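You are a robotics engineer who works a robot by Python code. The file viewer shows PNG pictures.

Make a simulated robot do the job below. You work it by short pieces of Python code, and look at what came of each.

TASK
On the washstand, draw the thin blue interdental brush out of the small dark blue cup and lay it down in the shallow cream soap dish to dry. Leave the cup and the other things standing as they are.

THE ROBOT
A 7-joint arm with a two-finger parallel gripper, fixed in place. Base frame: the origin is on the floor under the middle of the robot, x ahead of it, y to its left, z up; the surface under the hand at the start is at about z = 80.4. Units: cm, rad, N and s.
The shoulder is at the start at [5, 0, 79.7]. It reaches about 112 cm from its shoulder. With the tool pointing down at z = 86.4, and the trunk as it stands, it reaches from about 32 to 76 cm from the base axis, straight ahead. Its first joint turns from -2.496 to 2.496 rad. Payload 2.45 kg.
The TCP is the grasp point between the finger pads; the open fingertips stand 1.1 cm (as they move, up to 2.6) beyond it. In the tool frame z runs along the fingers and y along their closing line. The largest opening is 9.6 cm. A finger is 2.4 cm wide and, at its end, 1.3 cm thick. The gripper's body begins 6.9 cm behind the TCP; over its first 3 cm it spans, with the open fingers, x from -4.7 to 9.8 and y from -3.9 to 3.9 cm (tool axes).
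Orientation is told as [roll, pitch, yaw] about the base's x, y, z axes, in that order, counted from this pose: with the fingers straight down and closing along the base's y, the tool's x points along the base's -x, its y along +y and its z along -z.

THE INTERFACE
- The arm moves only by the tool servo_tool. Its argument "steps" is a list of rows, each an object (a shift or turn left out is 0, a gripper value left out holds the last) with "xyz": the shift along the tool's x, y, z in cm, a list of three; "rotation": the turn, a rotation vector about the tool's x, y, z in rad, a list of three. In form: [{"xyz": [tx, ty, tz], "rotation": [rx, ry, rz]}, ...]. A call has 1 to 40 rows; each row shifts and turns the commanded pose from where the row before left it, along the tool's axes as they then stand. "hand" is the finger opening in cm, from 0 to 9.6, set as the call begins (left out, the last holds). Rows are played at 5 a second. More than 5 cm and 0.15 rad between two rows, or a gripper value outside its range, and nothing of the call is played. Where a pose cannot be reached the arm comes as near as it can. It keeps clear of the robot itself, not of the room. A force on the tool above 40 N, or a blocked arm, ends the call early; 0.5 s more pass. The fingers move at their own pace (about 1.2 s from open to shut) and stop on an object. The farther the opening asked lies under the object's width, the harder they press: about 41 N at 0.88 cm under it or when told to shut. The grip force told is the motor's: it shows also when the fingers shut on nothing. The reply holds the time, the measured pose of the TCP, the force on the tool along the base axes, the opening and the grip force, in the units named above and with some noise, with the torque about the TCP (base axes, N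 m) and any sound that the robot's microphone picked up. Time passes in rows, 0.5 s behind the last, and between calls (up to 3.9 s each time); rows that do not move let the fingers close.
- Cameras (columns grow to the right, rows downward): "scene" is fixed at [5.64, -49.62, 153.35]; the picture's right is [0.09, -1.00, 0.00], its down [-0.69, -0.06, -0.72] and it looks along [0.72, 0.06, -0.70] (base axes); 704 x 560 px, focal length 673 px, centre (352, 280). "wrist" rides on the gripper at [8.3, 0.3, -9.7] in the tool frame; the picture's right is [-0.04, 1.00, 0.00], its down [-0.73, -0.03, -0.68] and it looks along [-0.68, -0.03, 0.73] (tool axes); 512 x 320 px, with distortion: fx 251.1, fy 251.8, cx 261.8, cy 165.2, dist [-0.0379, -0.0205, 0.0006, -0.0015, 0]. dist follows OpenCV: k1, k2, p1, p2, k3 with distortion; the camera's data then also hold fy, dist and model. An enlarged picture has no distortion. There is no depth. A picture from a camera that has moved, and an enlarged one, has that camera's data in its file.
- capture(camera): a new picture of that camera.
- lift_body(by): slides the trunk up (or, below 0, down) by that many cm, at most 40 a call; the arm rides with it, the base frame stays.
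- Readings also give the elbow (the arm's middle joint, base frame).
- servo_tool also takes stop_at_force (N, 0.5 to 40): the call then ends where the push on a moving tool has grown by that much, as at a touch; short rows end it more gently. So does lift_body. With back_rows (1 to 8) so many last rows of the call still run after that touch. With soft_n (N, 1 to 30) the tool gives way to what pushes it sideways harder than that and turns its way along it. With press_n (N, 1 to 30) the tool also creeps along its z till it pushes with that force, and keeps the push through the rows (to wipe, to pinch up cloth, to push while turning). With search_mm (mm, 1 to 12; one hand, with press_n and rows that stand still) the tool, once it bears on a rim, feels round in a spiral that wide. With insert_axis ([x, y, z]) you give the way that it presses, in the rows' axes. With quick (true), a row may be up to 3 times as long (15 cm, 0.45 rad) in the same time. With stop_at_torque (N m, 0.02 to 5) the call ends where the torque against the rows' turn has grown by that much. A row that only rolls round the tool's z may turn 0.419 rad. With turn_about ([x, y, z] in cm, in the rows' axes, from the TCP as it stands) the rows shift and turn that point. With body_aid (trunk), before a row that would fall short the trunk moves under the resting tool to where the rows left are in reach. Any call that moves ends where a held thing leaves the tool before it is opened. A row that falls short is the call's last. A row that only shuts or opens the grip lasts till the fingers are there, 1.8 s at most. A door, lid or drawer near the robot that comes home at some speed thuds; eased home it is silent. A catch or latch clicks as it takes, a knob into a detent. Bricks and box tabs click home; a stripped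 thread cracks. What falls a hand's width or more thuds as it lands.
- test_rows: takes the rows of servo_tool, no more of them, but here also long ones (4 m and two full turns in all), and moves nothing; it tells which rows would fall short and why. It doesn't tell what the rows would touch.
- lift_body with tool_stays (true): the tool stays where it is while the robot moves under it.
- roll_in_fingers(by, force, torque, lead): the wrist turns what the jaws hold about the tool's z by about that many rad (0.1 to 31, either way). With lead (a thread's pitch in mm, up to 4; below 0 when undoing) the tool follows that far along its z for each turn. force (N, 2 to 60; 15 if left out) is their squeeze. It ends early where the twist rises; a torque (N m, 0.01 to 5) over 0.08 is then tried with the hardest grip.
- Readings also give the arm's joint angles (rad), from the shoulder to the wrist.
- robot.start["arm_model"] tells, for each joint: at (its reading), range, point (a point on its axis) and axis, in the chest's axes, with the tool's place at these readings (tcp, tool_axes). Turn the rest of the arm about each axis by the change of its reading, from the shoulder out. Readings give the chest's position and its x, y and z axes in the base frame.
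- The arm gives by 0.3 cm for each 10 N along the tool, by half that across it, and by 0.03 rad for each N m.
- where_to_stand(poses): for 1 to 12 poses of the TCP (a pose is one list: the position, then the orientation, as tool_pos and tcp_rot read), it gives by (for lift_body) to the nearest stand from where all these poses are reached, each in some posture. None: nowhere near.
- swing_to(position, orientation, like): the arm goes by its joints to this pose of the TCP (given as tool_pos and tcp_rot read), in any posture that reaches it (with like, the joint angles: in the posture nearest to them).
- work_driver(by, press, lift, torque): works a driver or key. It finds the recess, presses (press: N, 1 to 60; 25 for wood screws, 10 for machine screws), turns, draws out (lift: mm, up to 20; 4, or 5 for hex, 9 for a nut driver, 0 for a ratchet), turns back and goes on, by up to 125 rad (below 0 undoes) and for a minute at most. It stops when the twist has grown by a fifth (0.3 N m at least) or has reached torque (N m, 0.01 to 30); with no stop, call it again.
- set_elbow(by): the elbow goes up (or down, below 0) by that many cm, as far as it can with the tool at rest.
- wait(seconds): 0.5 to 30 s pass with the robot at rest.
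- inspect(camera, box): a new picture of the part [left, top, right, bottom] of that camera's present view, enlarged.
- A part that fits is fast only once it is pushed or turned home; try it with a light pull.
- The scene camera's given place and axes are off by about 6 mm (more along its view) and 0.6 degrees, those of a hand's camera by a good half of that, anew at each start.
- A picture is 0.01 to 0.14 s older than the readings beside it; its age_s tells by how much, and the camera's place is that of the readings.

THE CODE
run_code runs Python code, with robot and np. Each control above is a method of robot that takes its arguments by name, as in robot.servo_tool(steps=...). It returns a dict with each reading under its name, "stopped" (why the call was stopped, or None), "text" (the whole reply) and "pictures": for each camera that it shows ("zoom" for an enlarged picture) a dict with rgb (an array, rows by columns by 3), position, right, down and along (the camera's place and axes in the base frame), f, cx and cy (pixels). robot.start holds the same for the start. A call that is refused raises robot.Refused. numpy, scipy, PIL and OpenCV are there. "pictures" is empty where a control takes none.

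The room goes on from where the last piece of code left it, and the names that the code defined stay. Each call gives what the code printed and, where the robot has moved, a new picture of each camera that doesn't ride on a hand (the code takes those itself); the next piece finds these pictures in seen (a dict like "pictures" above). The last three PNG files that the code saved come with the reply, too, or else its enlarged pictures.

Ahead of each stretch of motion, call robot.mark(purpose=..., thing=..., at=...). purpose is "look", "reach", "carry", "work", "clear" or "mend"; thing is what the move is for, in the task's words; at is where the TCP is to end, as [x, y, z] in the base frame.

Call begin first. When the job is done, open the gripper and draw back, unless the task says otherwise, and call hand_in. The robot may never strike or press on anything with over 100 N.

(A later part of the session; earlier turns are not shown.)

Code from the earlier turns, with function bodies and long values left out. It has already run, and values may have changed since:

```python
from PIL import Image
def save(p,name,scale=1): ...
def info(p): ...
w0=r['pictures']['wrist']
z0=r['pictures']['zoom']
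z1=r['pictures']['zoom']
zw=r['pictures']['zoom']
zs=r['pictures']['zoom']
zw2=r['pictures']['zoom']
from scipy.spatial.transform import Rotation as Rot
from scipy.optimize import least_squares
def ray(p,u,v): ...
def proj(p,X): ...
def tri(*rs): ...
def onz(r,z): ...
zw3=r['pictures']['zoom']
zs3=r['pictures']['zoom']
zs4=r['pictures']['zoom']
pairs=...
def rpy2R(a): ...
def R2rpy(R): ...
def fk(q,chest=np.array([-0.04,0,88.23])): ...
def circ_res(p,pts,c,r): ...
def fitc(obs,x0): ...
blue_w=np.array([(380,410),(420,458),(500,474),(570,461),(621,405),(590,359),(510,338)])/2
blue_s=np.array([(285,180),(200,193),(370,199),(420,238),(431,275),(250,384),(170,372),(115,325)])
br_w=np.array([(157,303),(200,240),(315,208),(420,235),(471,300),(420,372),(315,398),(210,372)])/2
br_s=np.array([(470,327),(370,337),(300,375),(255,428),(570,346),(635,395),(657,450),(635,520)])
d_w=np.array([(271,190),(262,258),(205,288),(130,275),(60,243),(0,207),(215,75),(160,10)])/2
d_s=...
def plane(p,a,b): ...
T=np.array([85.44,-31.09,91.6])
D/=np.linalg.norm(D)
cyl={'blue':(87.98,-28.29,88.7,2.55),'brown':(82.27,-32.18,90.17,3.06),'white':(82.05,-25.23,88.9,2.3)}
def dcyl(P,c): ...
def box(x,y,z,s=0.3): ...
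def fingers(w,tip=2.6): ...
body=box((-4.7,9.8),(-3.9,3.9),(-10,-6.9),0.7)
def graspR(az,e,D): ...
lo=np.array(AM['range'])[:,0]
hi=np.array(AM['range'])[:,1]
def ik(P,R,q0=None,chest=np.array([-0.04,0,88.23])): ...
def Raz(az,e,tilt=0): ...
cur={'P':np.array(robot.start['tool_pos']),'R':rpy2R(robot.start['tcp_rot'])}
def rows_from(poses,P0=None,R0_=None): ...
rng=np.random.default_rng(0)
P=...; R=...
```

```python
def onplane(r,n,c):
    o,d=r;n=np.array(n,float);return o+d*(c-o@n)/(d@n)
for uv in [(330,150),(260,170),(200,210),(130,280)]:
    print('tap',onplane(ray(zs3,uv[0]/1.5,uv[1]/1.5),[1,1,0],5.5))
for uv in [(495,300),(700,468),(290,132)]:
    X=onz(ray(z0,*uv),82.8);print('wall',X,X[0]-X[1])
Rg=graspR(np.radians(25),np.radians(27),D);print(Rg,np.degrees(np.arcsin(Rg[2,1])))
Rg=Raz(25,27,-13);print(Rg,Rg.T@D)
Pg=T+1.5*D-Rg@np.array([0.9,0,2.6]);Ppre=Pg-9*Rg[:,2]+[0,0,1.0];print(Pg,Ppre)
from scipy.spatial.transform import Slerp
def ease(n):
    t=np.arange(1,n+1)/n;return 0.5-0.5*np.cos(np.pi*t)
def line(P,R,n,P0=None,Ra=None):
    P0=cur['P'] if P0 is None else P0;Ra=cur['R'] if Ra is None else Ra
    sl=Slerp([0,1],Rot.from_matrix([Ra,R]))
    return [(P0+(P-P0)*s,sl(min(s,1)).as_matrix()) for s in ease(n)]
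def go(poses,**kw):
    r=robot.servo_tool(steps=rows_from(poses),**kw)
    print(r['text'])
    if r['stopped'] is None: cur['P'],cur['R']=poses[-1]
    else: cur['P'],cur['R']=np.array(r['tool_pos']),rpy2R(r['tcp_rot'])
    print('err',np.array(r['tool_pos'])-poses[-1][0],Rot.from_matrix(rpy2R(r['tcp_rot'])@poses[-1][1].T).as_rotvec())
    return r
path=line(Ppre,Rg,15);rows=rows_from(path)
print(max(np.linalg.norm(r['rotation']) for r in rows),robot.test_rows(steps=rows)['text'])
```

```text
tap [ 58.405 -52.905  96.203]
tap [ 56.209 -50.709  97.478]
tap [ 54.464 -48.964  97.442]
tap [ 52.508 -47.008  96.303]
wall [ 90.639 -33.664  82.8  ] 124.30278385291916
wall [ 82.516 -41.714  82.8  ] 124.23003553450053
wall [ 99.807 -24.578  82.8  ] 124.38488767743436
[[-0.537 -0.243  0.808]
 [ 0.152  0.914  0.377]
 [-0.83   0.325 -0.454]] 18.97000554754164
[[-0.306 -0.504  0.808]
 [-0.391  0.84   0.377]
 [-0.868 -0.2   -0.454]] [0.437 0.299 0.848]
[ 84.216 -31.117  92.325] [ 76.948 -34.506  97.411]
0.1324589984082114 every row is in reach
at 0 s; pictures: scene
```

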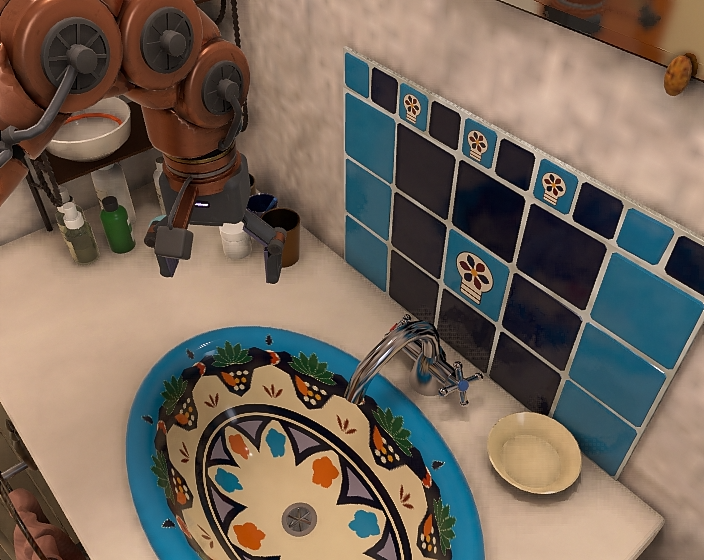

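```python
Rg=Raz(22,27,16);print(Rg.T@D)
Pg=T+1.5*D-Rg@np.array([0.9,0,2.6]);Ppre=Pg-7*Rg[:,2]+[0,0,0.7];print(Pg,Ppre)
path=line(Ppre,Rg,16);rows=rows_from(path)
t=robot.test_rows(steps=rows)['text'];print(max(np.linalg.norm(r['rotation']) for r in rows),t)
if t.startswith('every'):
    robot.mark(purpose='reach',thing='thin blue interdental brush',at=[float(v) for v in Ppre])
    r1=go(path,hand=2.0)
    r=robot.capture(camera='wrist'); w1=r['pictures']['wrist']; print(info(w1)); save(w1,'w1.png',2);print(r['text'])
    print(proj(w1,T))
```

```text
[0.54  0.075 0.838]
[ 84.349 -31.441  92.314] [ 78.566 -33.777  96.192]
0.10781556291340559 every row is in reach
clock: 3.7
tool_pos: [78.74, -33.61, 96.11]
tcp_rot: [0.498, -1.029, -0.178]
ft_force: [0.0, -1.5, 0.3]
moment: [-0.03, 0.01, -0.03]
gripper_width: 2.0
grip_force: 0.0
joint angles: [0.119, 0.38, 0.405, 0.084, 0.778, 0.428, -1.168]
elbow: [40.35, -27.01, 110.22]
joints allow a turn about the tool's z of: [4.189, -2.618]
trunk travel left (down, up): [-45.7, 18.3]
chest position: [-0.04, -0.0, 88.23]
chest axes: [[1.0, 0.0, 0.0], [0.0, 1.0, 0.0], [0.0, 0.0, 1.0]]
err [ 0.174  0.167 -0.082] [ 0.001 -0.001  0.003]
{'position': array([ 66.37, -35.92,  93.56]), 'right': array([-0.225,  0.933,  0.282]), 'down': array([-0.179, -0.324,  0.929]), 'along': array([0.958, 0.159, 0.24 ]), 'f': 251.1, 'cx': 261.8, 'cy': 165.2, 'fy': 251.8, 'dist': array([-0.038, -0.021,  0.001, -0.002,  0.   ]), 'model': 'radial', 'age_s': 0.096}
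taken
[[257.233  73.465]]
at 4 s; pictures: scene, w1.png
```

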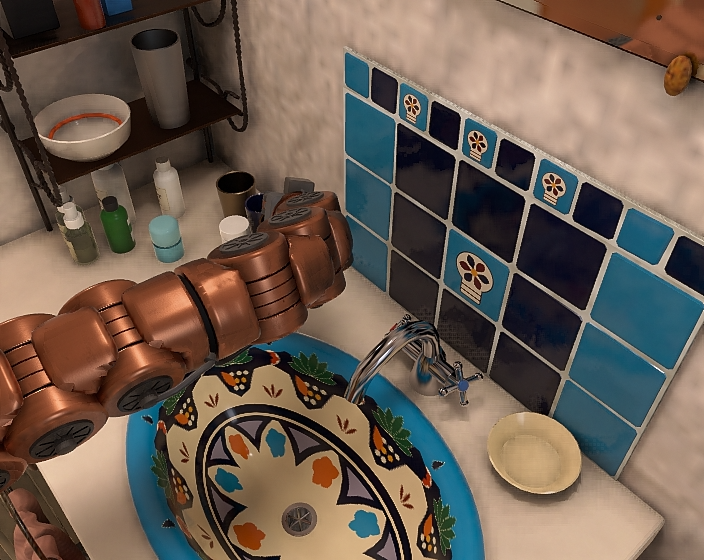

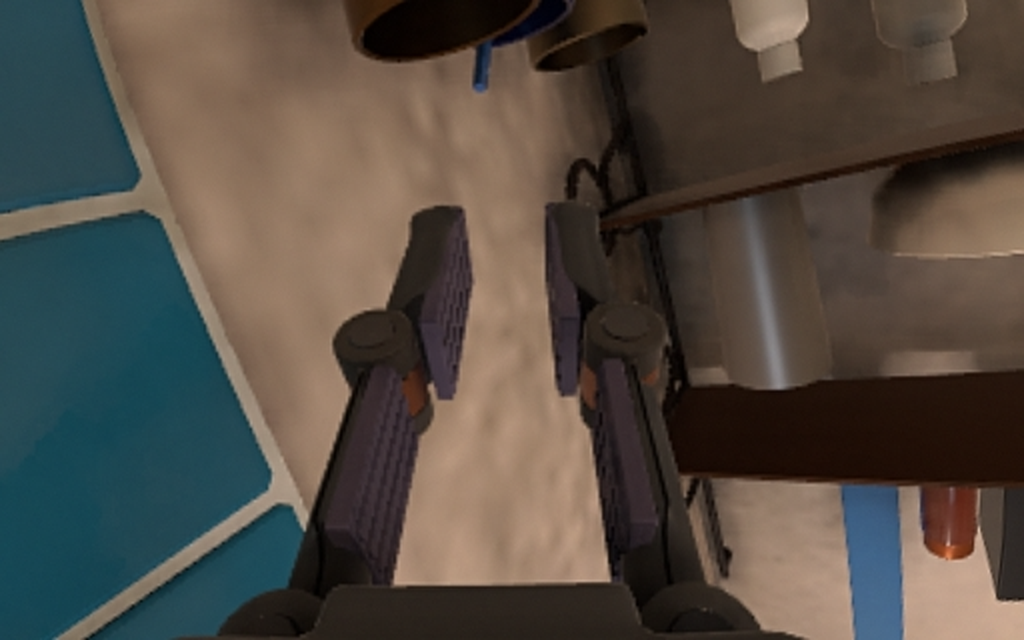

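```python
r=robot.inspect(camera='wrist',box=[165,0,335,70]); za=r['pictures']['zoom']; print(info(za)); save(za,'za.png',2)
r=robot.inspect(camera='wrist',box=[160,90,350,210]); zb=r['pictures']['zoom']; print(info(zb)); save(zb,'zb.png',2)
print('tip',tri(ray(zw,374/2,460/2),ray(w1,480/2,87/2)))
print('tile',tri(ray(w0,416/2,452/2),ray(w1,163/2,195/2)))
```

```text
{'position': array([ 66.37, -35.92,  93.56]), 'right': array([-0.225,  0.933,  0.282]), 'down': array([-0.179, -0.324,  0.929]), 'along': array([0.958, 0.159, 0.24 ]), 'f': 733.5, 'cx': 291.0, 'cy': 547.7, 'age_s': 0.096}
{'position': array([ 66.37, -35.92,  93.56]), 'right': array([-0.225,  0.933,  0.282]), 'down': array([-0.179, -0.324,  0.929]), 'along': array([0.958, 0.159, 0.24 ]), 'f': 665.9, 'cx': 273.8, 'cy': 200.9, 'age_s': 0.096}
tip (array([ 90.121, -30.882,  88.346]), [0.23, 0.23])
tile (array([ 86.078, -43.329,  89.762]), [0.0, 0.0])
at 4 s; pictures: za.png, zb.png
```

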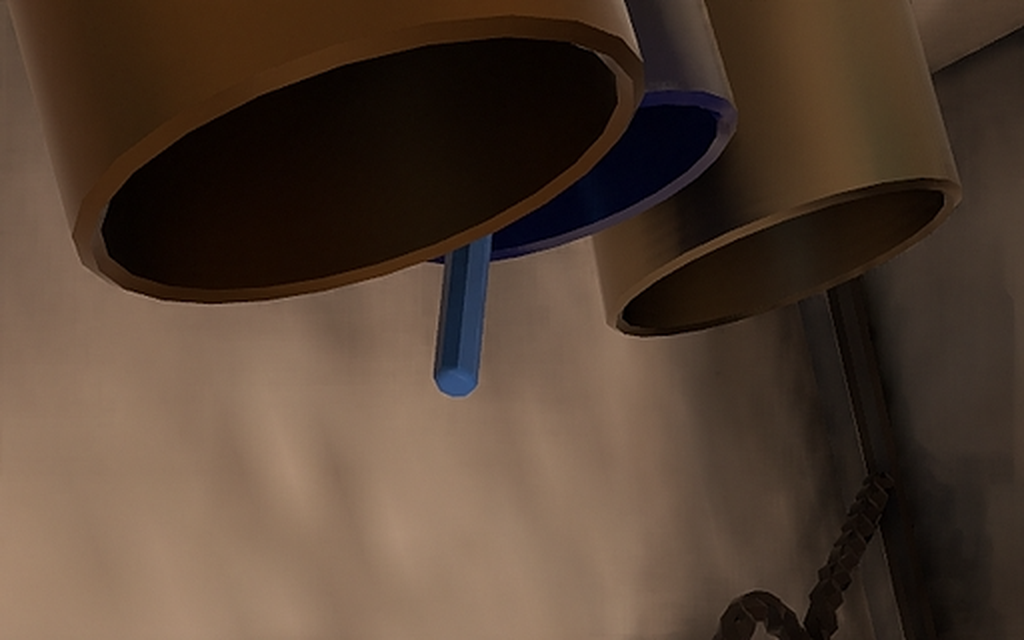

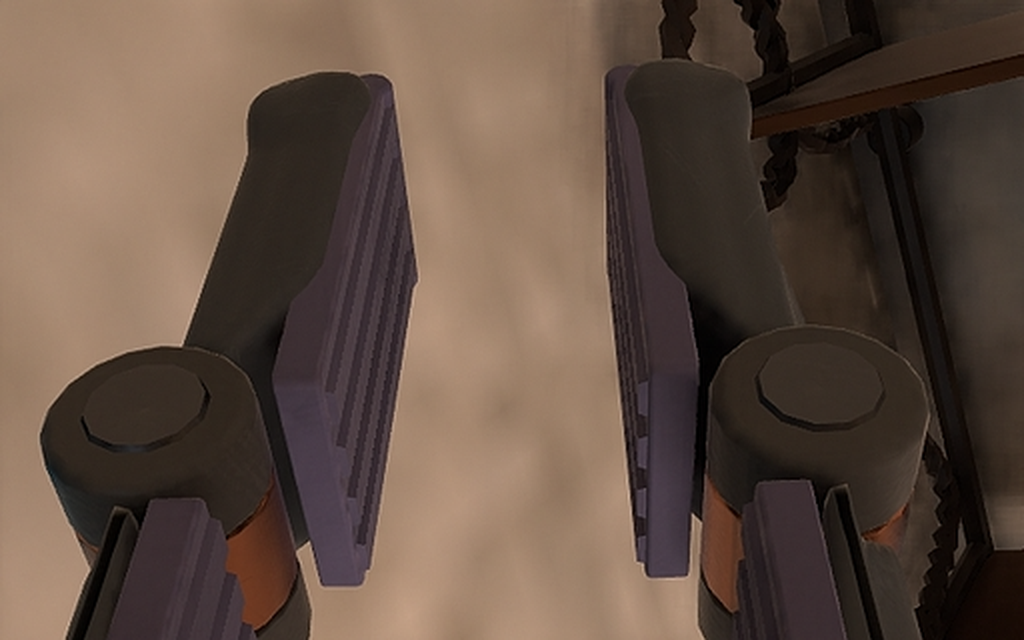

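```python
s1=seen['scene']
r=robot.inspect(camera='wrist',box=[0,60,200,280]); zc=r['pictures']['zoom']; print(info(zc)); save(zc,'zc.png',2)
r=robot.inspect(camera='scene',box=[300,140,460,280]); zd=r['pictures']['zoom']; print(info(zd)); save(zd,'zd.png',1.5)
def crop(p,b,name,s):
    im=Image.fromarray(p['rgb']).crop(b);im.resize((im.width*s,im.height*s),Image.BICUBIC).save(name)
crop(w0,(120,150,260,300),'c0.png',6)
rs=[robot.capture(camera='wrist')['pictures']['wrist'] for i in range(4)]
for p in rs: print(p['position'],p['along'],p['right'])
```

```text
{'position': array([ 66.37, -35.92,  93.56]), 'right': array([-0.225,  0.933,  0.282]), 'down': array([-0.179, -0.324,  0.929]), 'along': array([0.958, 0.159, 0.24 ]), 'f': 325.7, 'cx': 486.9, 'cy': 152.9, 'age_s': 0.096}
{'position': array([  5.64, -49.62, 153.35]), 'right': array([ 0.087, -0.996,  0.   ]), 'down': array([-0.693, -0.061, -0.718]), 'along': array([ 0.716,  0.063, -0.696]), 'f': 2691.7, 'cx': 240.0, 'cy': 560.0, 'age_s': 0.092}
[ 66.37 -35.92  93.56] [0.958 0.159 0.24 ] [-0.225  0.933  0.282]
[ 66.37 -35.92  93.56] [0.958 0.159 0.24 ] [-0.225  0.933  0.282]
[ 66.37 -35.92  93.56] [0.958 0.159 0.24 ] [-0.225  0.933  0.282]
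[ 66.37 -35.92  93.56] [0.958 0.159 0.24 ] [-0.225  0.933  0.282]
at 4 s; pictures: zc.png, zd.png, c0.png
```

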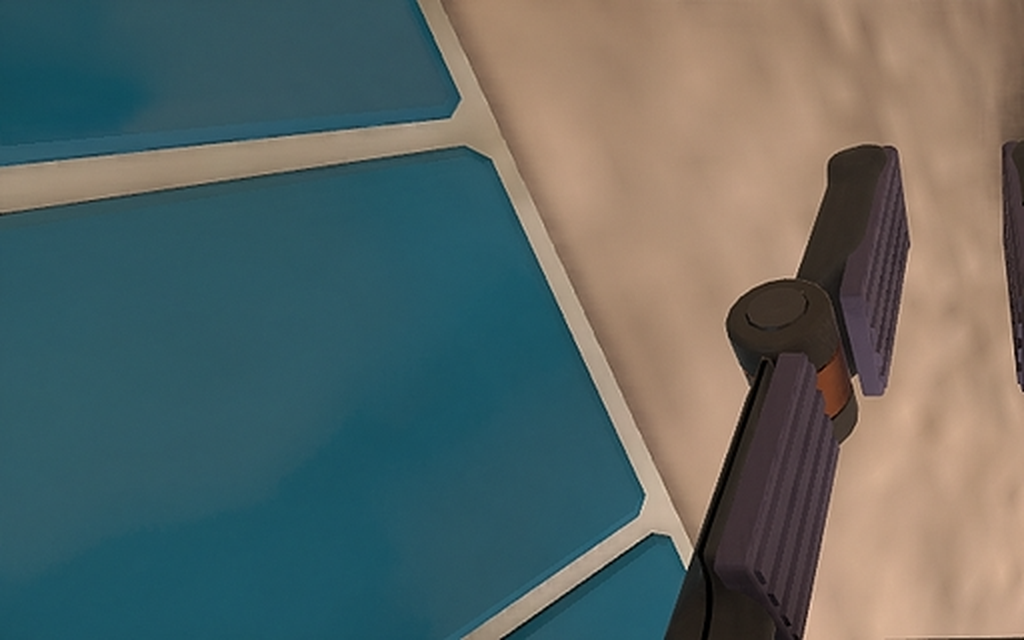

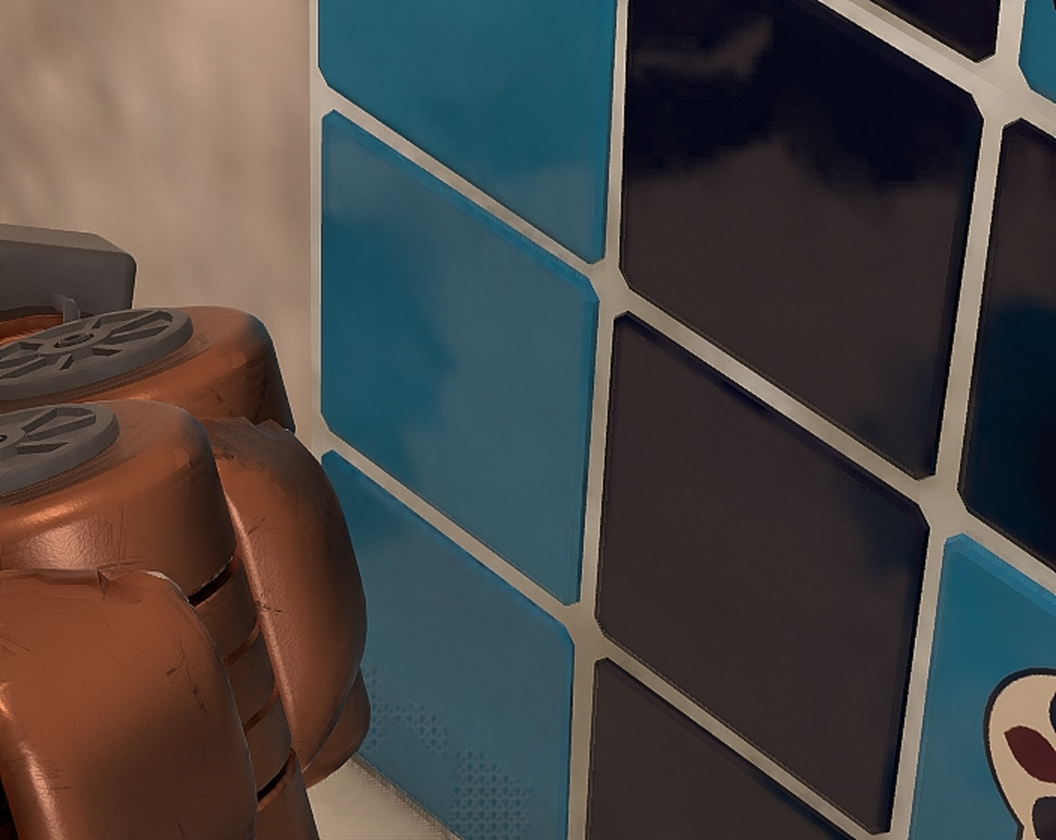

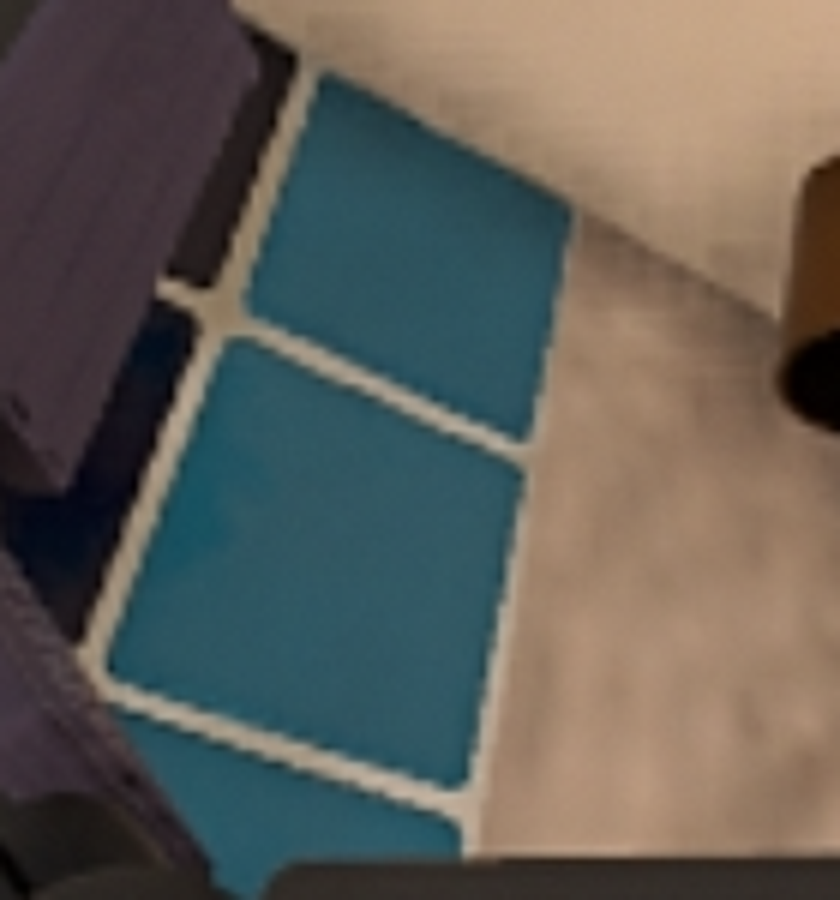

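```python
def camR(p):
    M=np.stack([p['right'],p['down'],p['along']],1);u,_,vt=np.linalg.svd(M);return u@vt
def isscene(p): return abs(p['position'][2]-153.35)<0.1
def corr(p,x):
    d=x[:6] if isscene(p) else x[6:12]
    M=camR(p);q=dict(p);q['position']=np.array(p['position'])+M@d[:3]
    M=M@Rot.from_rotvec(d[3:]).as_matrix();q['right'],q['down'],q['along']=M.T
    return q
# wrist camera in tool frame
P1=np.array(r1['tool_pos']);R1=rpy2R(r1['tcp_rot'])
Ps=np.array(robot.start['tool_pos']);Rs=rpy2R(robot.start['tcp_rot'])
print(R1.T@(w1['position']-P1),Rs.T@(w0['position']-Ps));print(R1.T@camR(w1),Rs.T@camR(w0))
ct=(R1.T@(w1['position']-P1)+Rs.T@(w0['position']-Ps))/2;cM=R1.T@camR(w1)
def intool(p):
    q=dict(p);q['position']=ct;q['right'],q['down'],q['along']=cM.T;return q
c0=lambda u,v:(w0,120+u/6,150+v/6)
h=lambda p,u,v,s=2:(p,u/s,v/s)
pts={'tip':[h(zw,374,460),(zs,405,241),h(za,457,381)],
'J1':[c0(528,455),h(zc,477,130),h(zd,322,437,1.5)],
'J2':[c0(464,807),h(zc,656,516),h(zd,321,95,1.5)],
'J3':[c0(222,313),h(zd,586,632,1.5)]}
for k in ('junc','drop','cap','dot','dot2'):
    a,b=pairs[k];pts[k]=[h(zw3,*a),h(zs3,*b,1.5)]
circs={'blue':([(zw,blue_w),(zs,blue_s),(za,np.array([(738,115),(722,95),(690,88),(725,150),(680,193),(600,231),(520,255)])/2)],[93,-28,85.3,2.8]),
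'brown':([(zw,br_w),(zs,br_s),(za,np.array([(73,235),(85,268),(130,293),(220,303),(350,285),(480,239),(580,180),(632,120),(644,75),(625,40),(530,15),(400,33),(260,78),(130,150)])/2)],[86.5,-32,86.8,3.4]),
'dish':([(zw3,d_w),(z1,d_s)],[50,-68,83,5.8])}
zbt=intool(zb)
pads=[((388,78),(607,70)),((318,378),(648,372)),((364,585),(646,577))]
def angres(p,u,v,X):
    o,d=ray(p,u,v);w=X-o;w/=np.linalg.norm(w);return np.cross(w,d)
def unpack(x):
    i=12;Pt={};C={}
    for k in pts: Pt[k]=x[i:i+3];i+=3
    for k in circs: C[k]=x[i:i+4];i+=4
    return Pt,C,x[i:].reshape(-1,2)
def cres(p,ps,c):
    out=[]
    for q in ps:
        o,d=ray(p,*q);P=onz((o,d),c[2]);v=P-c[:3];rr=np.linalg.norm(v);v/=rr
        tg=np.cross([0,0,1],v);nn=np.cross(d,tg);nn/=np.linalg.norm(nn)
        out.append((rr-c[3])*abs(nn@v)/np.linalg.norm(P-o))
    return np.array(out)
def res(x):
    Pt,C,pd=unpack(x);out=[x[:3]/[.5,.5,.8],x[3:6]/0.008,x[6:9]/0.3,x[9:12]/0.005]
    for k in pts:
        for p,u,v in pts[k]: out.append(angres(corr(p,x),u,v,Pt[k])/(0.001 if isscene(p) else 0.0025))
    for k in circs:
        for p,ps in circs[k][0]: out.append(cres(corr(p,x),ps,C[k])/(0.0015 if isscene(p) else 0.004))
    for (a,b),q in zip(pads,pd):
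        p=corr(zbt,x)
        out.append(angres(p,a[0]/2,a[1]/2,np.array([q[0],-1,q[1]]))/0.005);out.append(angres(p,b[0]/2,b[1]/2,np.array([q[0],1,q[1]]))/0.005)
    out.append([(pd[1,0]+pd[2,0])/0.05,(pd[1,1]-pd[2,1])/0.05])
    out.append([(Pt['J1'][2]-Pt['J3'][2])/0.1,(Pt['J1'][2]-Pt['junc'][2])/0.1,*((Pt['J1']-Pt['J2'])[:2]/0.1)])
    return np.concatenate(out)
def solve():
    x0=np.concatenate([np.zeros(12)]+[tri(*[ray(*o) for o in pts[k]])[0] for k in pts]+[circs[k][1] for k in circs]+[[1.1,2.5,1.1,-1.5,-1.1,-1.5]])
    s=least_squares(res,x0,x_scale='jac');cov=np.linalg.pinv(s.jac.T@s.jac)
    print('cost',s.cost,len(s.fun),np.abs(s.fun).max(),s.x[:12],'tip sd',np.sqrt(np.diag(cov))[12:15])
    for v in unpack(s.x):print(v)
    return s.x
X=solve();Pt,C,pd=unpack(X)
ns=np.array([plane(corr(zw,X),(374/2,460/2),(455/2,357/2)),plane(corr(zs,X),(405,243),(322,362)),plane(corr(za,X),(457/2,381/2),(468.5/2,252/2))])
u,s,vt=np.linalg.svd(ns);print(s,vt[2])
print('tile foot',tri(ray(corr(w0,X),120+575/6,150+207/6),ray(corr(zd,X),322/1.5,735/1.5)))
```

```text
[ 8.252  0.265 -9.833] [ 8.29   0.28  -9.772]
[[-0.042 -0.735 -0.677]
 [ 0.999 -0.03  -0.029]
 [ 0.001 -0.678  0.735]] [[-0.039 -0.733 -0.679]
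 [ 0.999 -0.029 -0.026]
 [-0.    -0.679  0.734]]
cost 28.024390396785662 171 4.561130927186741 [-0.115 -0.28   0.299  0.001  0.004  0.002  0.478  0.665  1.368  0.001 -0.002  0.003] tip sd [0.286 0.099 0.164]
{'tip': array([ 88.373, -30.804,  89.972]), 'J1': array([ 84.206, -42.096,  91.364]), 'J2': array([ 84.212, -42.134, 101.272]), 'J3': array([ 77.479, -48.862,  91.345]), 'junc': array([ 63.372, -63.029,  91.35 ]), 'drop': array([ 48.946, -56.212,  82.046]), 'cap': array([ 57.186, -58.929,  87.055]), 'dot': array([ 52.808, -50.621,  76.473]), 'dot2': array([ 53.862, -49.761,  76.506])}
{'blue': array([ 90.645, -27.927,  87.281,   2.651]), 'brown': array([ 84.933, -31.944,  88.599,   3.155]), 'dish': array([ 50.968, -67.479,  83.463,   5.547])}
[[ 0.949  1.503]
 [ 1.073 -2.709]
 [-1.047 -2.7  ]]
[1.692 0.371 0.002] [-0.415 -0.404  0.815]
tile foot (array([ 84.289, -42.036,  81.419]), [0.09, 0.09])
at 4 s; pictures: none, as the robot has not moved
```

```python
views=[w0['position'],w1['position']]
NV=8
def corr(p,x):
    if isscene(p): d=x[:6]
    else:
        d=x[6:12].copy()
        for i,v in enumerate(views):
            if np.linalg.norm(v-p['position'])<0.3: d=d+x[12+6*i:18+6*i]
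    M=camR(p);q=dict(p);q['position']=np.array(p['position'])+M@d[:3]
    M=M@Rot.from_rotvec(d[3:]).as_matrix();q['right'],q['down'],q['along']=M.T
    return q
def unpack(x):
    i=12+6*NV;Pt={};C={}
    for k in pts: Pt[k]=x[i:i+3];i+=3
    for k in circs: C[k]=x[i:i+4];i+=4
    return Pt,C,x[i:].reshape(-1,2)
SV=[0.08,0.002];PADSD=0.15
def resd(x):
    Pt,C,pd=unpack(x);out={'sp':x[:3]/[.5,.5,.8],'sr':x[3:6]/0.008,'wp':x[6:9]/0.3,'wr':x[9:12]/0.005}
    out['v']=(x[12:12+6*NV].reshape(-1,6)/np.repeat(SV,3)).ravel()
    for k in pts:
        out[k]=np.concatenate([angres(corr(p,x),u,v,Pt[k])/(0.001 if isscene(p) else 0.0025) for p,u,v in pts[k]])
    for k in circs:
        out[k]=np.concatenate([cres(corr(p,x),ps,C[k])/(0.0015 if isscene(p) else 0.004) for p,ps in circs[k][0]])
    o=[];p=corr(zbt,x)
    for (a,b),q in zip(pads,pd):
        o+=[angres(p,a[0]/2,a[1]/2,np.array([q[0],-1,q[1]]))/0.005,angres(p,b[0]/2,b[1]/2,np.array([q[0],1,q[1]]))/0.005]
    out['pad']=np.concatenate(o+[[(pd[1,0]+pd[2,0])/0.05,(pd[1,1]-pd[2,1])/0.05,(pd[0,1]-2.4)/PADSD]])
    out['geo']=np.array([(Pt['J1'][2]-Pt['J3'][2])/0.1,(Pt['J1'][2]-Pt['junc'][2])/0.1,*((Pt['J1']-Pt['J2'])[:2]/0.1)])
    return out
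def solve(verbose=False):
    x0=np.concatenate([np.zeros(12+6*NV)]+[tri(*[ray(*o) for o in pts[k]])[0] for k in pts]+[circs[k][1] for k in circs]+[[1.1,2.5,1.1,-1.5,-1.1,-1.5]])
    s=least_squares(lambda x:np.concatenate(list(resd(x).values())),x0,x_scale='jac',max_nfev=15)
    print('cost',s.cost,s.x[:12]);print(s.x[12:12+6*len(views)].reshape(-1,6))
    for v in unpack(s.x):print(v)
    print({k:round(float(v@v),1) for k,v in resd(s.x).items()})
    return s.x
X=solve()
SV=[0.4,0.01]
X=solve()
for a,b in pads: print(onplane(ray(zbt,a[0]/2,a[1]/2),[0,1,0],-1),onplane(ray(zbt,b[0]/2,b[1]/2),[0,1,0],1),onplane(ray(zbt,a[0]/2,a[1]/2),[1,0,0],1.1),onplane(ray(zbt,b[0]/2,b[1]/2),[1,0,0],1.1))
for k in ('tip','J1','J2'):
    o=[ray(*q) for q in pts[k] if not isscene(q[0])];print(k,tri(*o))
```

```text
cost 29.23032231560045 [-0.114 -0.269  0.342  0.002  0.003  0.001  0.457  0.638  1.368 -0.     0.002  0.003]
[[-0.039 -0.007 -0.015  0.    -0.001  0.   ]
 [ 0.027 -0.022  0.013  0.     0.     0.   ]]
{'tip': array([ 88.387, -30.729,  89.961]), 'J1': array([ 84.224, -42.024,  91.361]), 'J2': array([ 84.231, -42.062, 101.264]), 'J3': array([ 77.483, -48.801,  91.344]), 'junc': array([ 63.401, -62.97 ,  91.345]), 'drop': array([ 48.979, -56.172,  82.048]), 'cap': array([ 57.214, -58.879,  87.054]), 'dot': array([ 52.829, -50.579,  76.486]), 'dot2': array([ 53.88 , -49.719,  76.522])}
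{'blue': array([ 90.667, -27.845,  87.266,   2.655]), 'brown': array([ 84.952, -31.877,  88.583,   3.158]), 'dish': array([ 51.019, -67.436,  83.445,   5.545])}
[[ 0.526  2.317]
 [ 1.075 -2.682]
 [-1.051 -2.672]]
{'sp': 0.5, 'sr': 0.2, 'wp': 27.6, 'wr': 0.4, 'v': 0.6, 'tip': 0.2, 'J1': 0.3, 'J2': 0.3, 'J3': 0.2, 'junc': 0.2, 'drop': 0.2, 'cap': 0.2, 'dot': 0.0, 'dot2': 0.1, 'blue': 1.3, 'brown': 2.0, 'dish': 7.3, 'pad': 16.6, 'geo': 0.2}
cost 28.002759718587818 [-0.022 -0.254  0.128  0.002  0.002 -0.     0.434  0.755  1.294 -0.001  0.004  0.002]
[[-0.201 -0.117 -0.124  0.003  0.002 -0.   ]
 [ 0.117 -0.161  0.043  0.002 -0.003 -0.   ]]
{'tip': array([ 88.434, -30.665,  89.912]), 'J1': array([ 84.238, -42.007,  91.337]), 'J2': array([ 84.245, -42.042, 101.277]), 'J3': array([ 77.484, -48.819,  91.326]), 'junc': array([ 63.399, -63.041,  91.329]), 'drop': array([ 48.902, -56.248,  82.081]), 'cap': array([ 57.164, -58.942,  87.076]), 'dot': array([ 52.736, -50.637,  76.515]), 'dot2': array([ 53.786, -49.772,  76.551])}
{'blue': array([ 90.738, -27.759,  87.193,   2.664]), 'brown': array([ 84.977, -31.821,  88.532,   3.171]), 'dish': array([ 50.982, -67.53 ,  83.443,   5.556])}
[[ 0.405  2.308]
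 [ 1.069 -2.861]
 [-1.046 -2.852]]
{'sp': 0.3, 'sr': 0.1, 'wp': 27.0, 'wr': 0.9, 'v': 0.9, 'tip': 0.2, 'J1': 0.3, 'J2': 0.3, 'J3': 0.1, 'junc': 0.1, 'drop': 0.1, 'cap': 0.3, 'dot': 0.0, 'dot2': 0.1, 'blue': 1.2, 'brown': 1.9, 'dish': 6.4, 'pad': 15.7, 'geo': 0.1}
[ 3.832 -1.    -1.71 ] [-7.453  1.    18.856] [ 1.1   -1.784  3.272] [1.1   0.604 3.267]
[ 4.109 -1.    -5.068] [-2.043  1.     1.855] [ 1.1   -1.92  -1.645] [ 1.1    0.778 -1.697]
[ 2.525 -1.    -5.028] [-5.633  1.     1.76 ] [ 1.1   -1.316 -3.844] [ 1.1    0.648 -3.839]
tip (array([ 89.993, -30.879,  88.425]), [0.23, 0.23])
J1 (array([ 85.715, -43.396,  89.895]), [0.16, 0.16])
J2 (array([ 85.012, -43.184, 100.985]), [0.13, 0.13])
at 4 s; pictures: none, as the robot has not moved
```

```python
crop(w0,(70,110,190,245),'c0.png',7);crop(w0,(325,105,445,240),'c1.png',7)
r=robot.inspect(camera='wrist',box=[195,95,310,205]); ze=r['pictures']['zoom']; print(info(ze)); save(ze,'ze.png',3)
```

```text
{'position': array([ 66.37, -35.92,  93.56]), 'right': array([-0.225,  0.933,  0.282]), 'down': array([-0.179, -0.324,  0.929]), 'along': array([0.958, 0.159, 0.24 ]), 'f': 729.4, 'cx': 282.9, 'cy': 204.3, 'age_s': 0.096}
at 4 s; pictures: c0.png, c1.png, ze.png
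```

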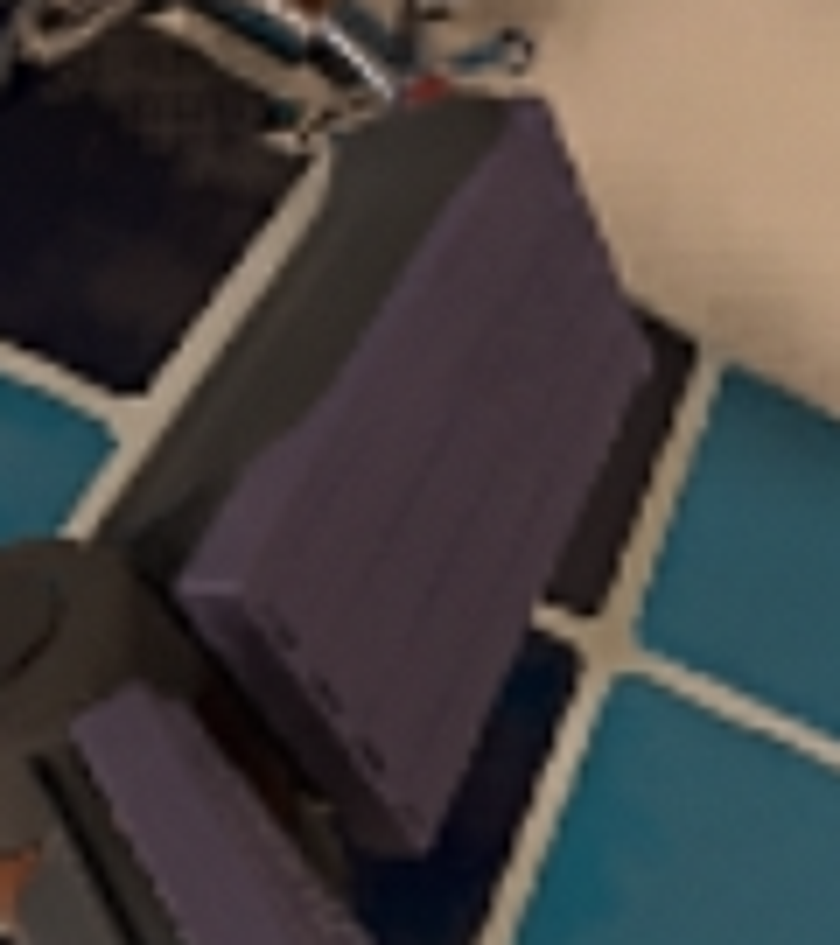

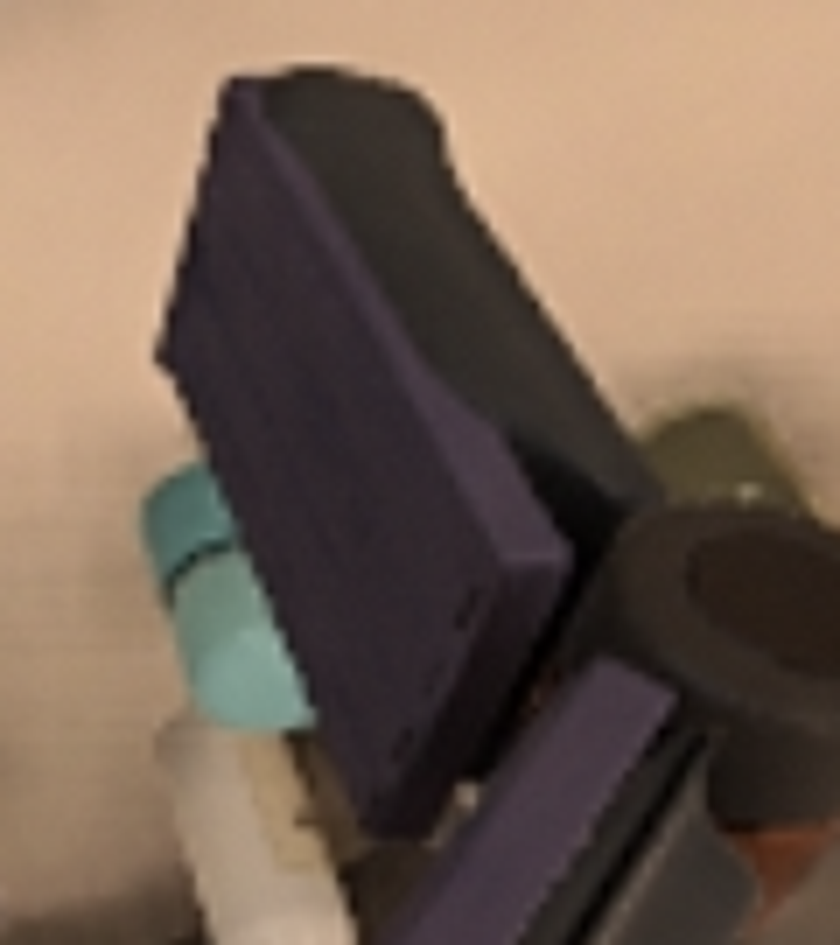

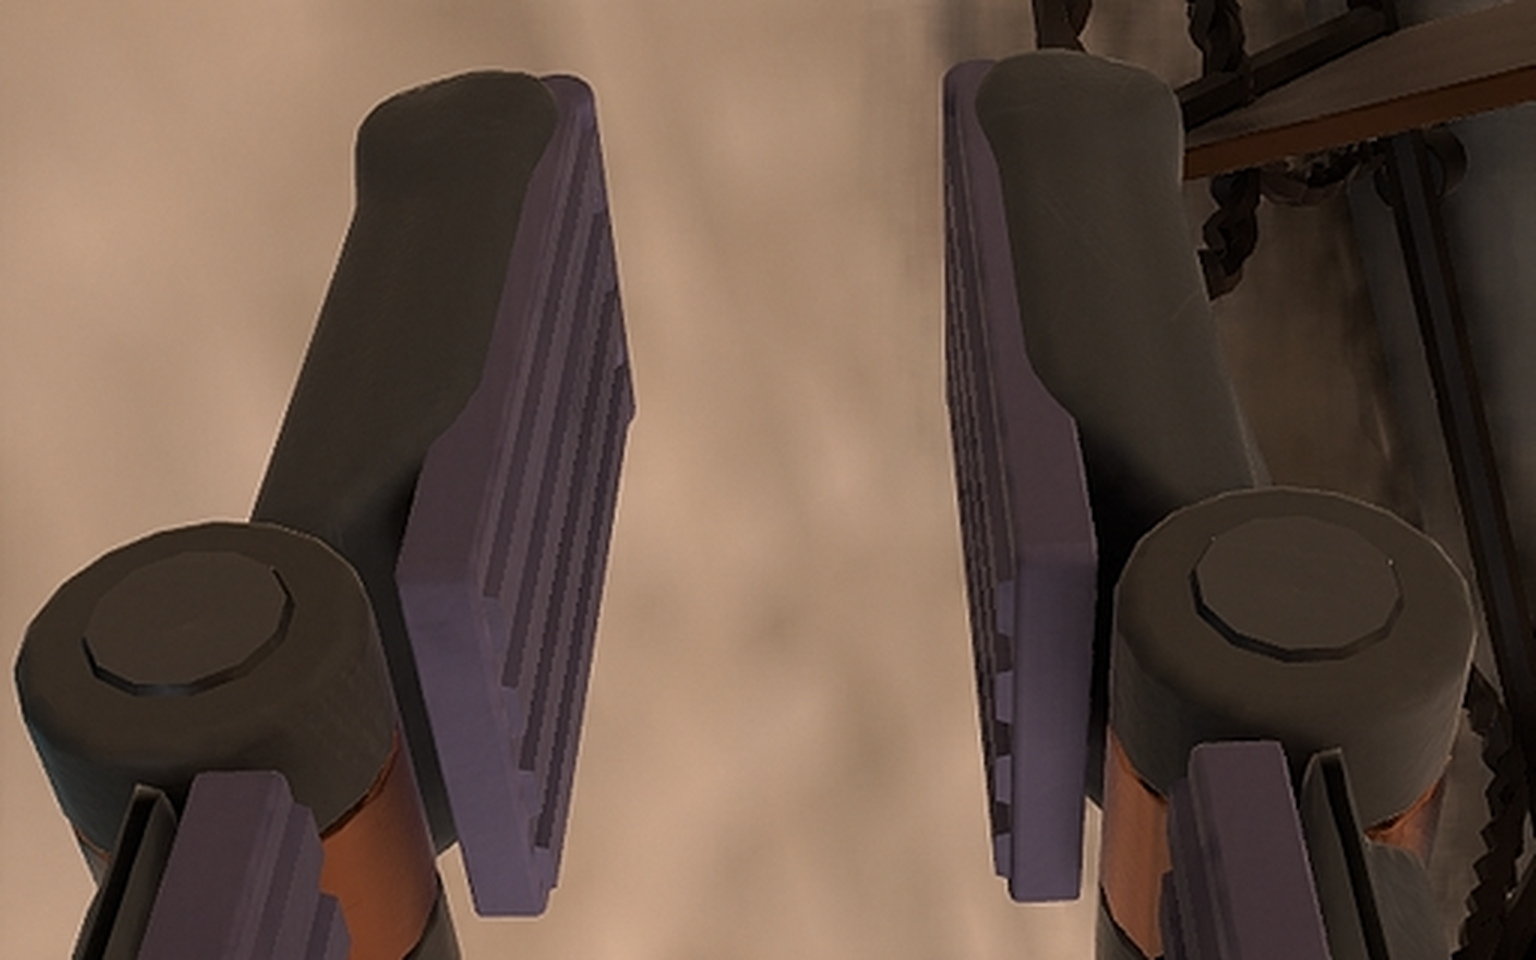

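```python
w0t=intool(w0);zet=intool(ze)
padobs=[]
for s,off,cs in ((-1,(70,110),[(545,100),(655,360),(236,587),(426,853)]),(1,(325,105),[(224,78),(154,358),(507,560),(365,835)])):
    for i,(u,v) in enumerate(cs): padobs.append((w0t,off[0]+u/7,off[1]+v/7,s,i,0))
for s,cs in ((-1,[(591,80),(637,412),(465,585),(547,914)]),(1,[(944,66),(946,400),(1015,548),(1011,901)])):
    for i,(u,v) in enumerate(cs): padobs.append((zet,u/3,v/3,s,i,1))
def padpt(pd,s,i,k):
    a,z0_,z1_,L,gt,gb=pd.ravel()
    return np.array([a*(1 if i%2==0 else -1),s*((4.81,1.0)[k]+(gt if i<2 else gb)),(z0_,z1_)[k]-(0 if i<2 else L)])
SV=[0.08,0.002]
def resd(x):
    Pt,C,pd=unpack(x);out={'sp':x[:3]/[.5,.5,.8],'sr':x[3:6]/0.008,'wp':x[6:9]/0.3,'wr':x[9:12]/0.005}
    out['v']=(x[12:12+6*NV].reshape(-1,6)/np.repeat(SV,3)).ravel()
    for k in pts:
        out[k]=np.concatenate([angres(corr(p,x),u,v,Pt[k])/(0.001 if isscene(p) else 0.002) for p,u,v in pts[k]])
    for k in circs:
        out[k]=np.concatenate([cres(corr(p,x),ps,C[k])/(0.0015 if isscene(p) else 0.004) for p,ps in circs[k][0]])
    out['pad']=np.concatenate([angres(corr(p,x),u,v,padpt(pd,s,i,k))/0.004 for p,u,v,s,i,k in padobs])
    q=pd.ravel();out['padp']=np.array([(q[1]-1.1)/0.15,(q[2]-2.5)/0.15])
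    out['geo']=np.array([(Pt['J1'][2]-Pt['J3'][2])/0.1,(Pt['J1'][2]-Pt['junc'][2])/0.1,*((Pt['J1']-Pt['J2'])[:2]/0.1)])
    return out
def solve():
    x0=np.concatenate([np.zeros(12+6*NV)]+[tri(*[ray(*o) for o in pts[k]])[0] for k in pts]+[circs[k][1] for k in circs]+[[1.1,1.1,2.5,4.5,.1,.2]])
    s=least_squares(lambda x:np.concatenate(list(resd(x).values())),x0,x_scale='jac',max_nfev=12)
    cov=np.linalg.pinv(s.jac.T@s.jac);sd=np.sqrt(np.diag(cov))
    print('cost',s.cost,s.x[:12],'sd',sd[6:9],sd[12+6*NV:15+6*NV]);print(s.x[12:12+6*len(views)].reshape(-1,6))
    for v in unpack(s.x):print(v)
    print({k:round(float(v@v),1) for k,v in resd(s.x).items()})
    return s.x
pts['foot']=[c0(575,207),h(zs4,957,722,1.5)]
X=solve();Pt,C,pd=unpack(X)
```

```text
cost 19.919463341721347 [-0.015 -0.058 -0.599 -0.002  0.002  0.002  0.469  0.009  1.098 -0.001  0.003  0.002] sd [0.04  0.083 0.092] [0.302 0.113 0.145]
[[ 0.002  0.006  0.017 -0.     0.    -0.   ]
 [ 0.002  0.006 -0.012  0.    -0.    -0.   ]]
{'tip': array([ 88.54 , -30.51 ,  89.292]), 'J1': array([ 84.318, -41.98 ,  90.723]), 'J2': array([ 84.336, -42.031, 100.78 ]), 'J3': array([ 77.446, -48.872,  90.716]), 'junc': array([ 63.161, -63.242,  90.731]), 'drop': array([ 48.498, -56.315,  81.396]), 'cap': array([ 56.847, -59.065,  86.462]), 'dot': array([ 52.384, -50.647,  75.776]), 'dot2': array([ 53.447, -49.777,  75.818]), 'foot': array([ 83.874, -41.739,  81.361])}
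{'blue': array([ 90.837, -27.579,  86.563,   2.693]), 'brown': array([ 85.047, -31.68 ,  87.89 ,   3.207]), 'dish': array([ 50.589, -67.746,  82.768,   5.617])}
[[1.188 0.928]
 [2.457 4.278]
 [0.039 0.205]]
{'sp': 0.6, 'sr': 0.2, 'wp': 15.8, 'wr': 0.7, 'v': 0.2, 'tip': 0.1, 'J1': 0.4, 'J2': 0.4, 'J3': 0.0, 'junc': 0.0, 'drop': 0.3, 'cap': 0.1, 'dot': 0.1, 'dot2': 0.3, 'foot': 1.8, 'blue': 1.2, 'brown': 2.0, 'dish': 7.0, 'pad': 6.9, 'padp': 1.4, 'geo': 0.3}
at 4 s; pictures: none, as the robot has not moved
```

```python
_resd=resd
def resd(x):
    o=_resd(x);o['wp']=x[6:9]/[.35,.35,.7];return o
del pts['foot']
X=solve();Pt,C,pd=unpack(X)
ns=np.array([plane(corr(zw,X),(374/2,460/2),(455/2,357/2)),plane(corr(zs,X),(405,243),(322,362)),plane(corr(za,X),(457/2,381/2),(468.5/2,252/2))])
D=np.linalg.svd(ns)[2][2];D*=-np.sign(D[2]);T=Pt['tip'].copy();print(T,D)
cyl['blue']=C['blue'];cyl['brown']=C['brown']
cyl['white']=(*tri(ray(corr(zw,X),670/2,238/2),ray(corr(z0,X),187,308))[0],2.4)
cyl['brown2']=(*tri(ray(corr(zw,X),712/2,530/2),ray(corr(za,X),785/2,257/2))[0],3.2);print(cyl)
# counter height from the brown cup's foot
for p,uv in ((z0,(415,502)),(zw2,(193/2,142/2))):
    o,d=ray(corr(p,X),*uv);ts=np.linspace(30,130,10001);Q=o+ts[:,None]*d;i=np.argmax(np.hypot(*(Q[:,:2]-C['brown'][:2]).T)<C['brown'][3]);print('foot',Q[i])
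for uv in [(495,300),(700,468),(290,132)]:
    W=onz(ray(corr(z0,X),*uv),80.4);print('wall',W,W[0]-W[1])
print('dia',44/2/za['f']*((T-corr(za,X)['position'])@za['along']),37/zs['f']*((T-zs['position'])@zs['along']))
for az in (15,22,27):
  for e in (22,30,38):
    for tilt in (8,16):
      R=Raz(az,e,tilt);dl=R.T@D
      Ls=[]
      for L in np.arange(0.6,3,0.1):
        P=T+L*D-R@np.array([1.1,dl[1]*L/2,2.4])
        F=P+fingers(1.6)@R.T
        if min(dcyl(F,cyl['brown']).min(),dcyl(F,cyl['blue']).min())>0.3: Ls.append(L);Pk=P
      t=robot.test_rows(steps=rows_from([(Pk,R)]))['text']
      print(az,e,tilt,'th %.0f mis %.0f L %.1f'%(np.degrees(np.arccos(dl[2])),np.degrees(dl[1]),max(Ls)),t[:110])
```

```text
cost 12.671178722096535 [-0.058  0.031 -0.429 -0.     0.002  0.003  0.467 -0.039  1.186 -0.002  0.003  0.002] sd [0.04  0.085 0.096] [0.304 0.114 0.145]
[[ 0.008  0.024  0.013 -0.     0.001 -0.   ]
 [-0.005 -0.002 -0.025  0.    -0.    -0.   ]]
{'tip': array([ 88.609, -30.498,  89.271]), 'J1': array([ 84.379, -41.956,  90.7  ]), 'J2': array([ 84.396, -42.009, 100.746]), 'J3': array([ 77.497, -48.843,  90.695]), 'junc': array([ 63.213, -63.186,  90.71 ]), 'drop': array([ 48.576, -56.261,  81.393]), 'cap': array([ 56.908, -59.009,  86.452]), 'dot': array([ 52.458, -50.602,  75.797]), 'dot2': array([ 53.518, -49.732,  75.841])}
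{'blue': array([ 90.928, -27.564,  86.539,   2.694]), 'brown': array([ 85.122, -31.665,  87.868,   3.207]), 'dish': array([ 50.663, -67.675,  82.76 ,   5.61 ])}
[[1.184 0.976]
 [2.494 4.253]
 [0.026 0.195]]
{'sp': 0.3, 'sr': 0.2, 'wp': 4.7, 'wr': 0.8, 'v': 0.5, 'tip': 0.2, 'J1': 0.5, 'J2': 0.4, 'J3': 0.0, 'junc': 0.0, 'drop': 0.3, 'cap': 0.1, 'dot': 0.1, 'dot2': 0.2, 'blue': 1.3, 'brown': 1.9, 'dish': 7.0, 'pad': 6.1, 'padp': 0.7, 'geo': 0.3}
[ 88.609 -30.498  89.271] [ 0.423  0.403 -0.812]
{'blue': array([ 90.928, -27.564,  86.539,   2.694]), 'brown': array([ 85.122, -31.665,  87.868,   3.207]), 'white': (np.float64(86.03851989823737), np.float64(-24.072105688174737), np.float64(85.57755035236445), 2.4), 'brown2': (np.float64(94.95855440435312), np.float64(-22.550117238049186), np.float64(87.27403356164216), 3.2)}
foot [ 81.964 -32.226  80.922]
foot [ 81.92  -31.485  80.793]
wall [ 93.495 -33.321  80.4  ] 126.81634027509621
wall [ 85.044 -41.643  80.4  ] 126.6871705142534
wall [103.033 -23.929  80.4  ] 126.96211122311436
dia 0.5989272496128722 0.5781721211080357
15 22 8 th 39 mis 11 L 1.5 every row is in reach
15 22 16 th 39 mis 7 L 1.1 every row is in reach
15 30 8 th 32 mis 12 L 1.9 every row is in reach
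15 30 16 th 32 mis 8 L 1.4 every row is in reach
15 38 8 th 25 mis 13 L 2.5 every row is in reach
15 38 16 th 25 mis 10 L 1.7 every row is in reach
22 22 8 th 36 mis 8 L 1.7 every row is in reach
22 22 16 th 36 mis 3 L 1.3 every row is in reach
22 30 8 th 29 mis 9 L 2.2 every row is in reach
22 30 16 th 29 mis 5 L 1.7 every row is in reach
22 38 8 th 22 mis 10 L 2.6 would fall short: row 1 (row 1: the arm can't take that pose from this posture; short by 2.2 cm and 0.035 rad;
22 38 16 th 22 mis 7 L 2.2 would fall short: row 1 (row 1: the arm can't take that pose from this posture; short by 2.1 cm and 0.035 rad;
27 22 8 th 35 mis 5 L 1.8 every row is in reach
27 22 16 th 35 mis 1 L 1.5 every row is in reach
27 30 8 th 27 mis 6 L 2.3 would fall short: row 1 (row 1: the arm can't take that pose from this posture; short by 2.0 cm and 0.035 rad;
27 30 16 th 27 mis 3 L 1.9 would fall short: row 1 (row 1: the arm can't take that pose from this posture; short by 2.0 cm and 0.017 rad;
27 38 8 th 20 mis 7 L 2.6 would fall short: row 1 (row 1: the arm can't take that pose from this posture; short by 4.1 cm and 0.087 rad;
27 38 16 th 20 mis 5 L 2.5 would fall short: row 1 (row 1: the arm can't take that pose from this posture; short by 3.9 cm and 0.07 rad;
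at 4 s; pictures: scene
```

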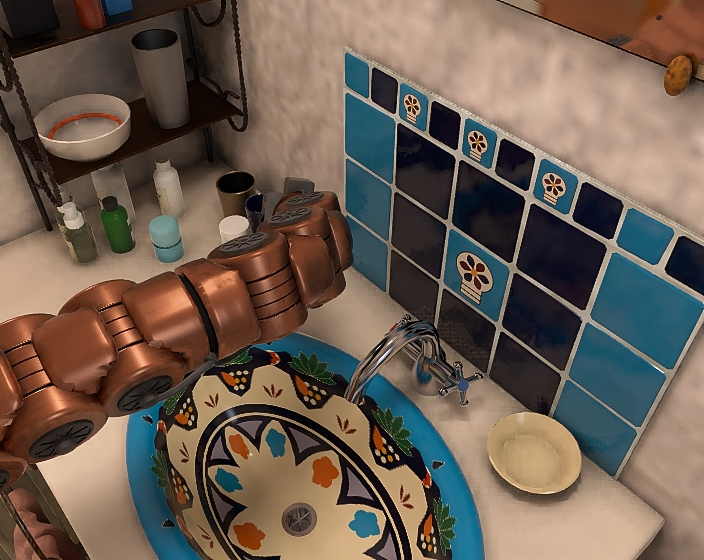

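```python
Rg=Raz(23,28,13);dl=Rg.T@D;L=1.75
Pg=T+L*D-Rg@np.array([1.1,dl[1]*L/2-0.1,2.4])
P2=Pg-3.0*Rg[:,2]+[0,0,0.1]
for P in (P2,Pg):
    F=P+fingers(1.6)@Rg.T;B=P+body@Rg.T
    print(P,{k:round(float(dcyl(F,c).min()),2) for k,c in cyl.items()},'body %.1f'%min(dcyl(B,c).min() for c in cyl.values()),'wall',((125.8-B[:,0]+B[:,1])/2**.5).min(),((125.8-F[:,0]+F[:,1])/2**.5).min(),B[:,2].min())
path=line(P2,Rg,10)
t=robot.test_rows(steps=rows_from(path+[(Pg,Rg),(Pg+0.7*Rg[:,2],Rg)]))['text'];print(t)
if t.startswith('every'):
    robot.mark(purpose='reach',thing='thin blue interdental brush',at=[float(v) for v in P2])
    r2=go(path,hand=1.6)
    r=robot.capture(camera='wrist'); w2=r['pictures']['wrist']; print(info(w2)); save(w2,'w2.png',2)
    r=robot.inspect(camera='wrist',box=[150,30,350,160]); zf=r['pictures']['zoom']; print(info(zf)); save(zf,'zf.png',3)
    print(proj(corr(zf,X),T)*3)
```

```text
[ 85.516 -31.673  91.435] {'blue': 3.5, 'brown': 0.9, 'white': 4.64, 'brown2': 7.67} body 5.4 wall 3.2163587463730607 2.9125940804897796 85.4687768756113
[ 87.955 -30.638  89.927] {'blue': 1.08, 'brown': 0.35, 'white': 3.36, 'brown2': 4.75} body 2.4 wall 2.224084776596074 1.920320110712793 83.96036218725364
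every row is in reach
clock: 6.2
tool_pos: [85.66, -31.66, 91.44]
tcp_rot: [0.412, -1.039, -0.071]
ft_force: [-0.5, 0.2, 1.0]
moment: [-0.02, 0.04, -0.01]
gripper_width: 1.59
grip_force: 0.2
joint angles: [0.227, 0.487, 0.278, -0.007, 0.965, 0.431, -1.044]
elbow: [46.44, -26.83, 102.5]
joints allow a turn about the tool's z of: [4.014, -2.269]
trunk travel left (down, up): [-45.7, 18.3]
chest position: [-0.04, -0.01, 88.23]
chest axes: [[1.0, 0.0, 0.0], [0.0, 1.0, 0.0001], [0.0, -0.0001, 1.0]]
err [0.144 0.013 0.005] [ 0.006 -0.003 -0.005]
{'position': array([ 73.43, -34.46,  88.87]), 'right': array([-0.26 ,  0.936,  0.238]), 'down': array([-0.174, -0.288,  0.942]), 'along': array([0.95 , 0.203, 0.238]), 'f': 251.1, 'cx': 261.8, 'cy': 165.2, 'fy': 251.8, 'dist': array([-0.038, -0.021,  0.001, -0.002,  0.   ]), 'model': 'radial', 'age_s': 0.088}
{'position': array([ 73.43, -34.46,  88.87]), 'right': array([-0.26 ,  0.936,  0.238]), 'down': array([-0.174, -0.288,  0.942]), 'along': array([0.95 , 0.203, 0.238]), 'f': 604.5, 'cx': 284.9, 'cy': 332.5, 'age_s': 0.088}
[[770.089 561.408]]
at 6 s; pictures: scene, w2.png, zf.png
```

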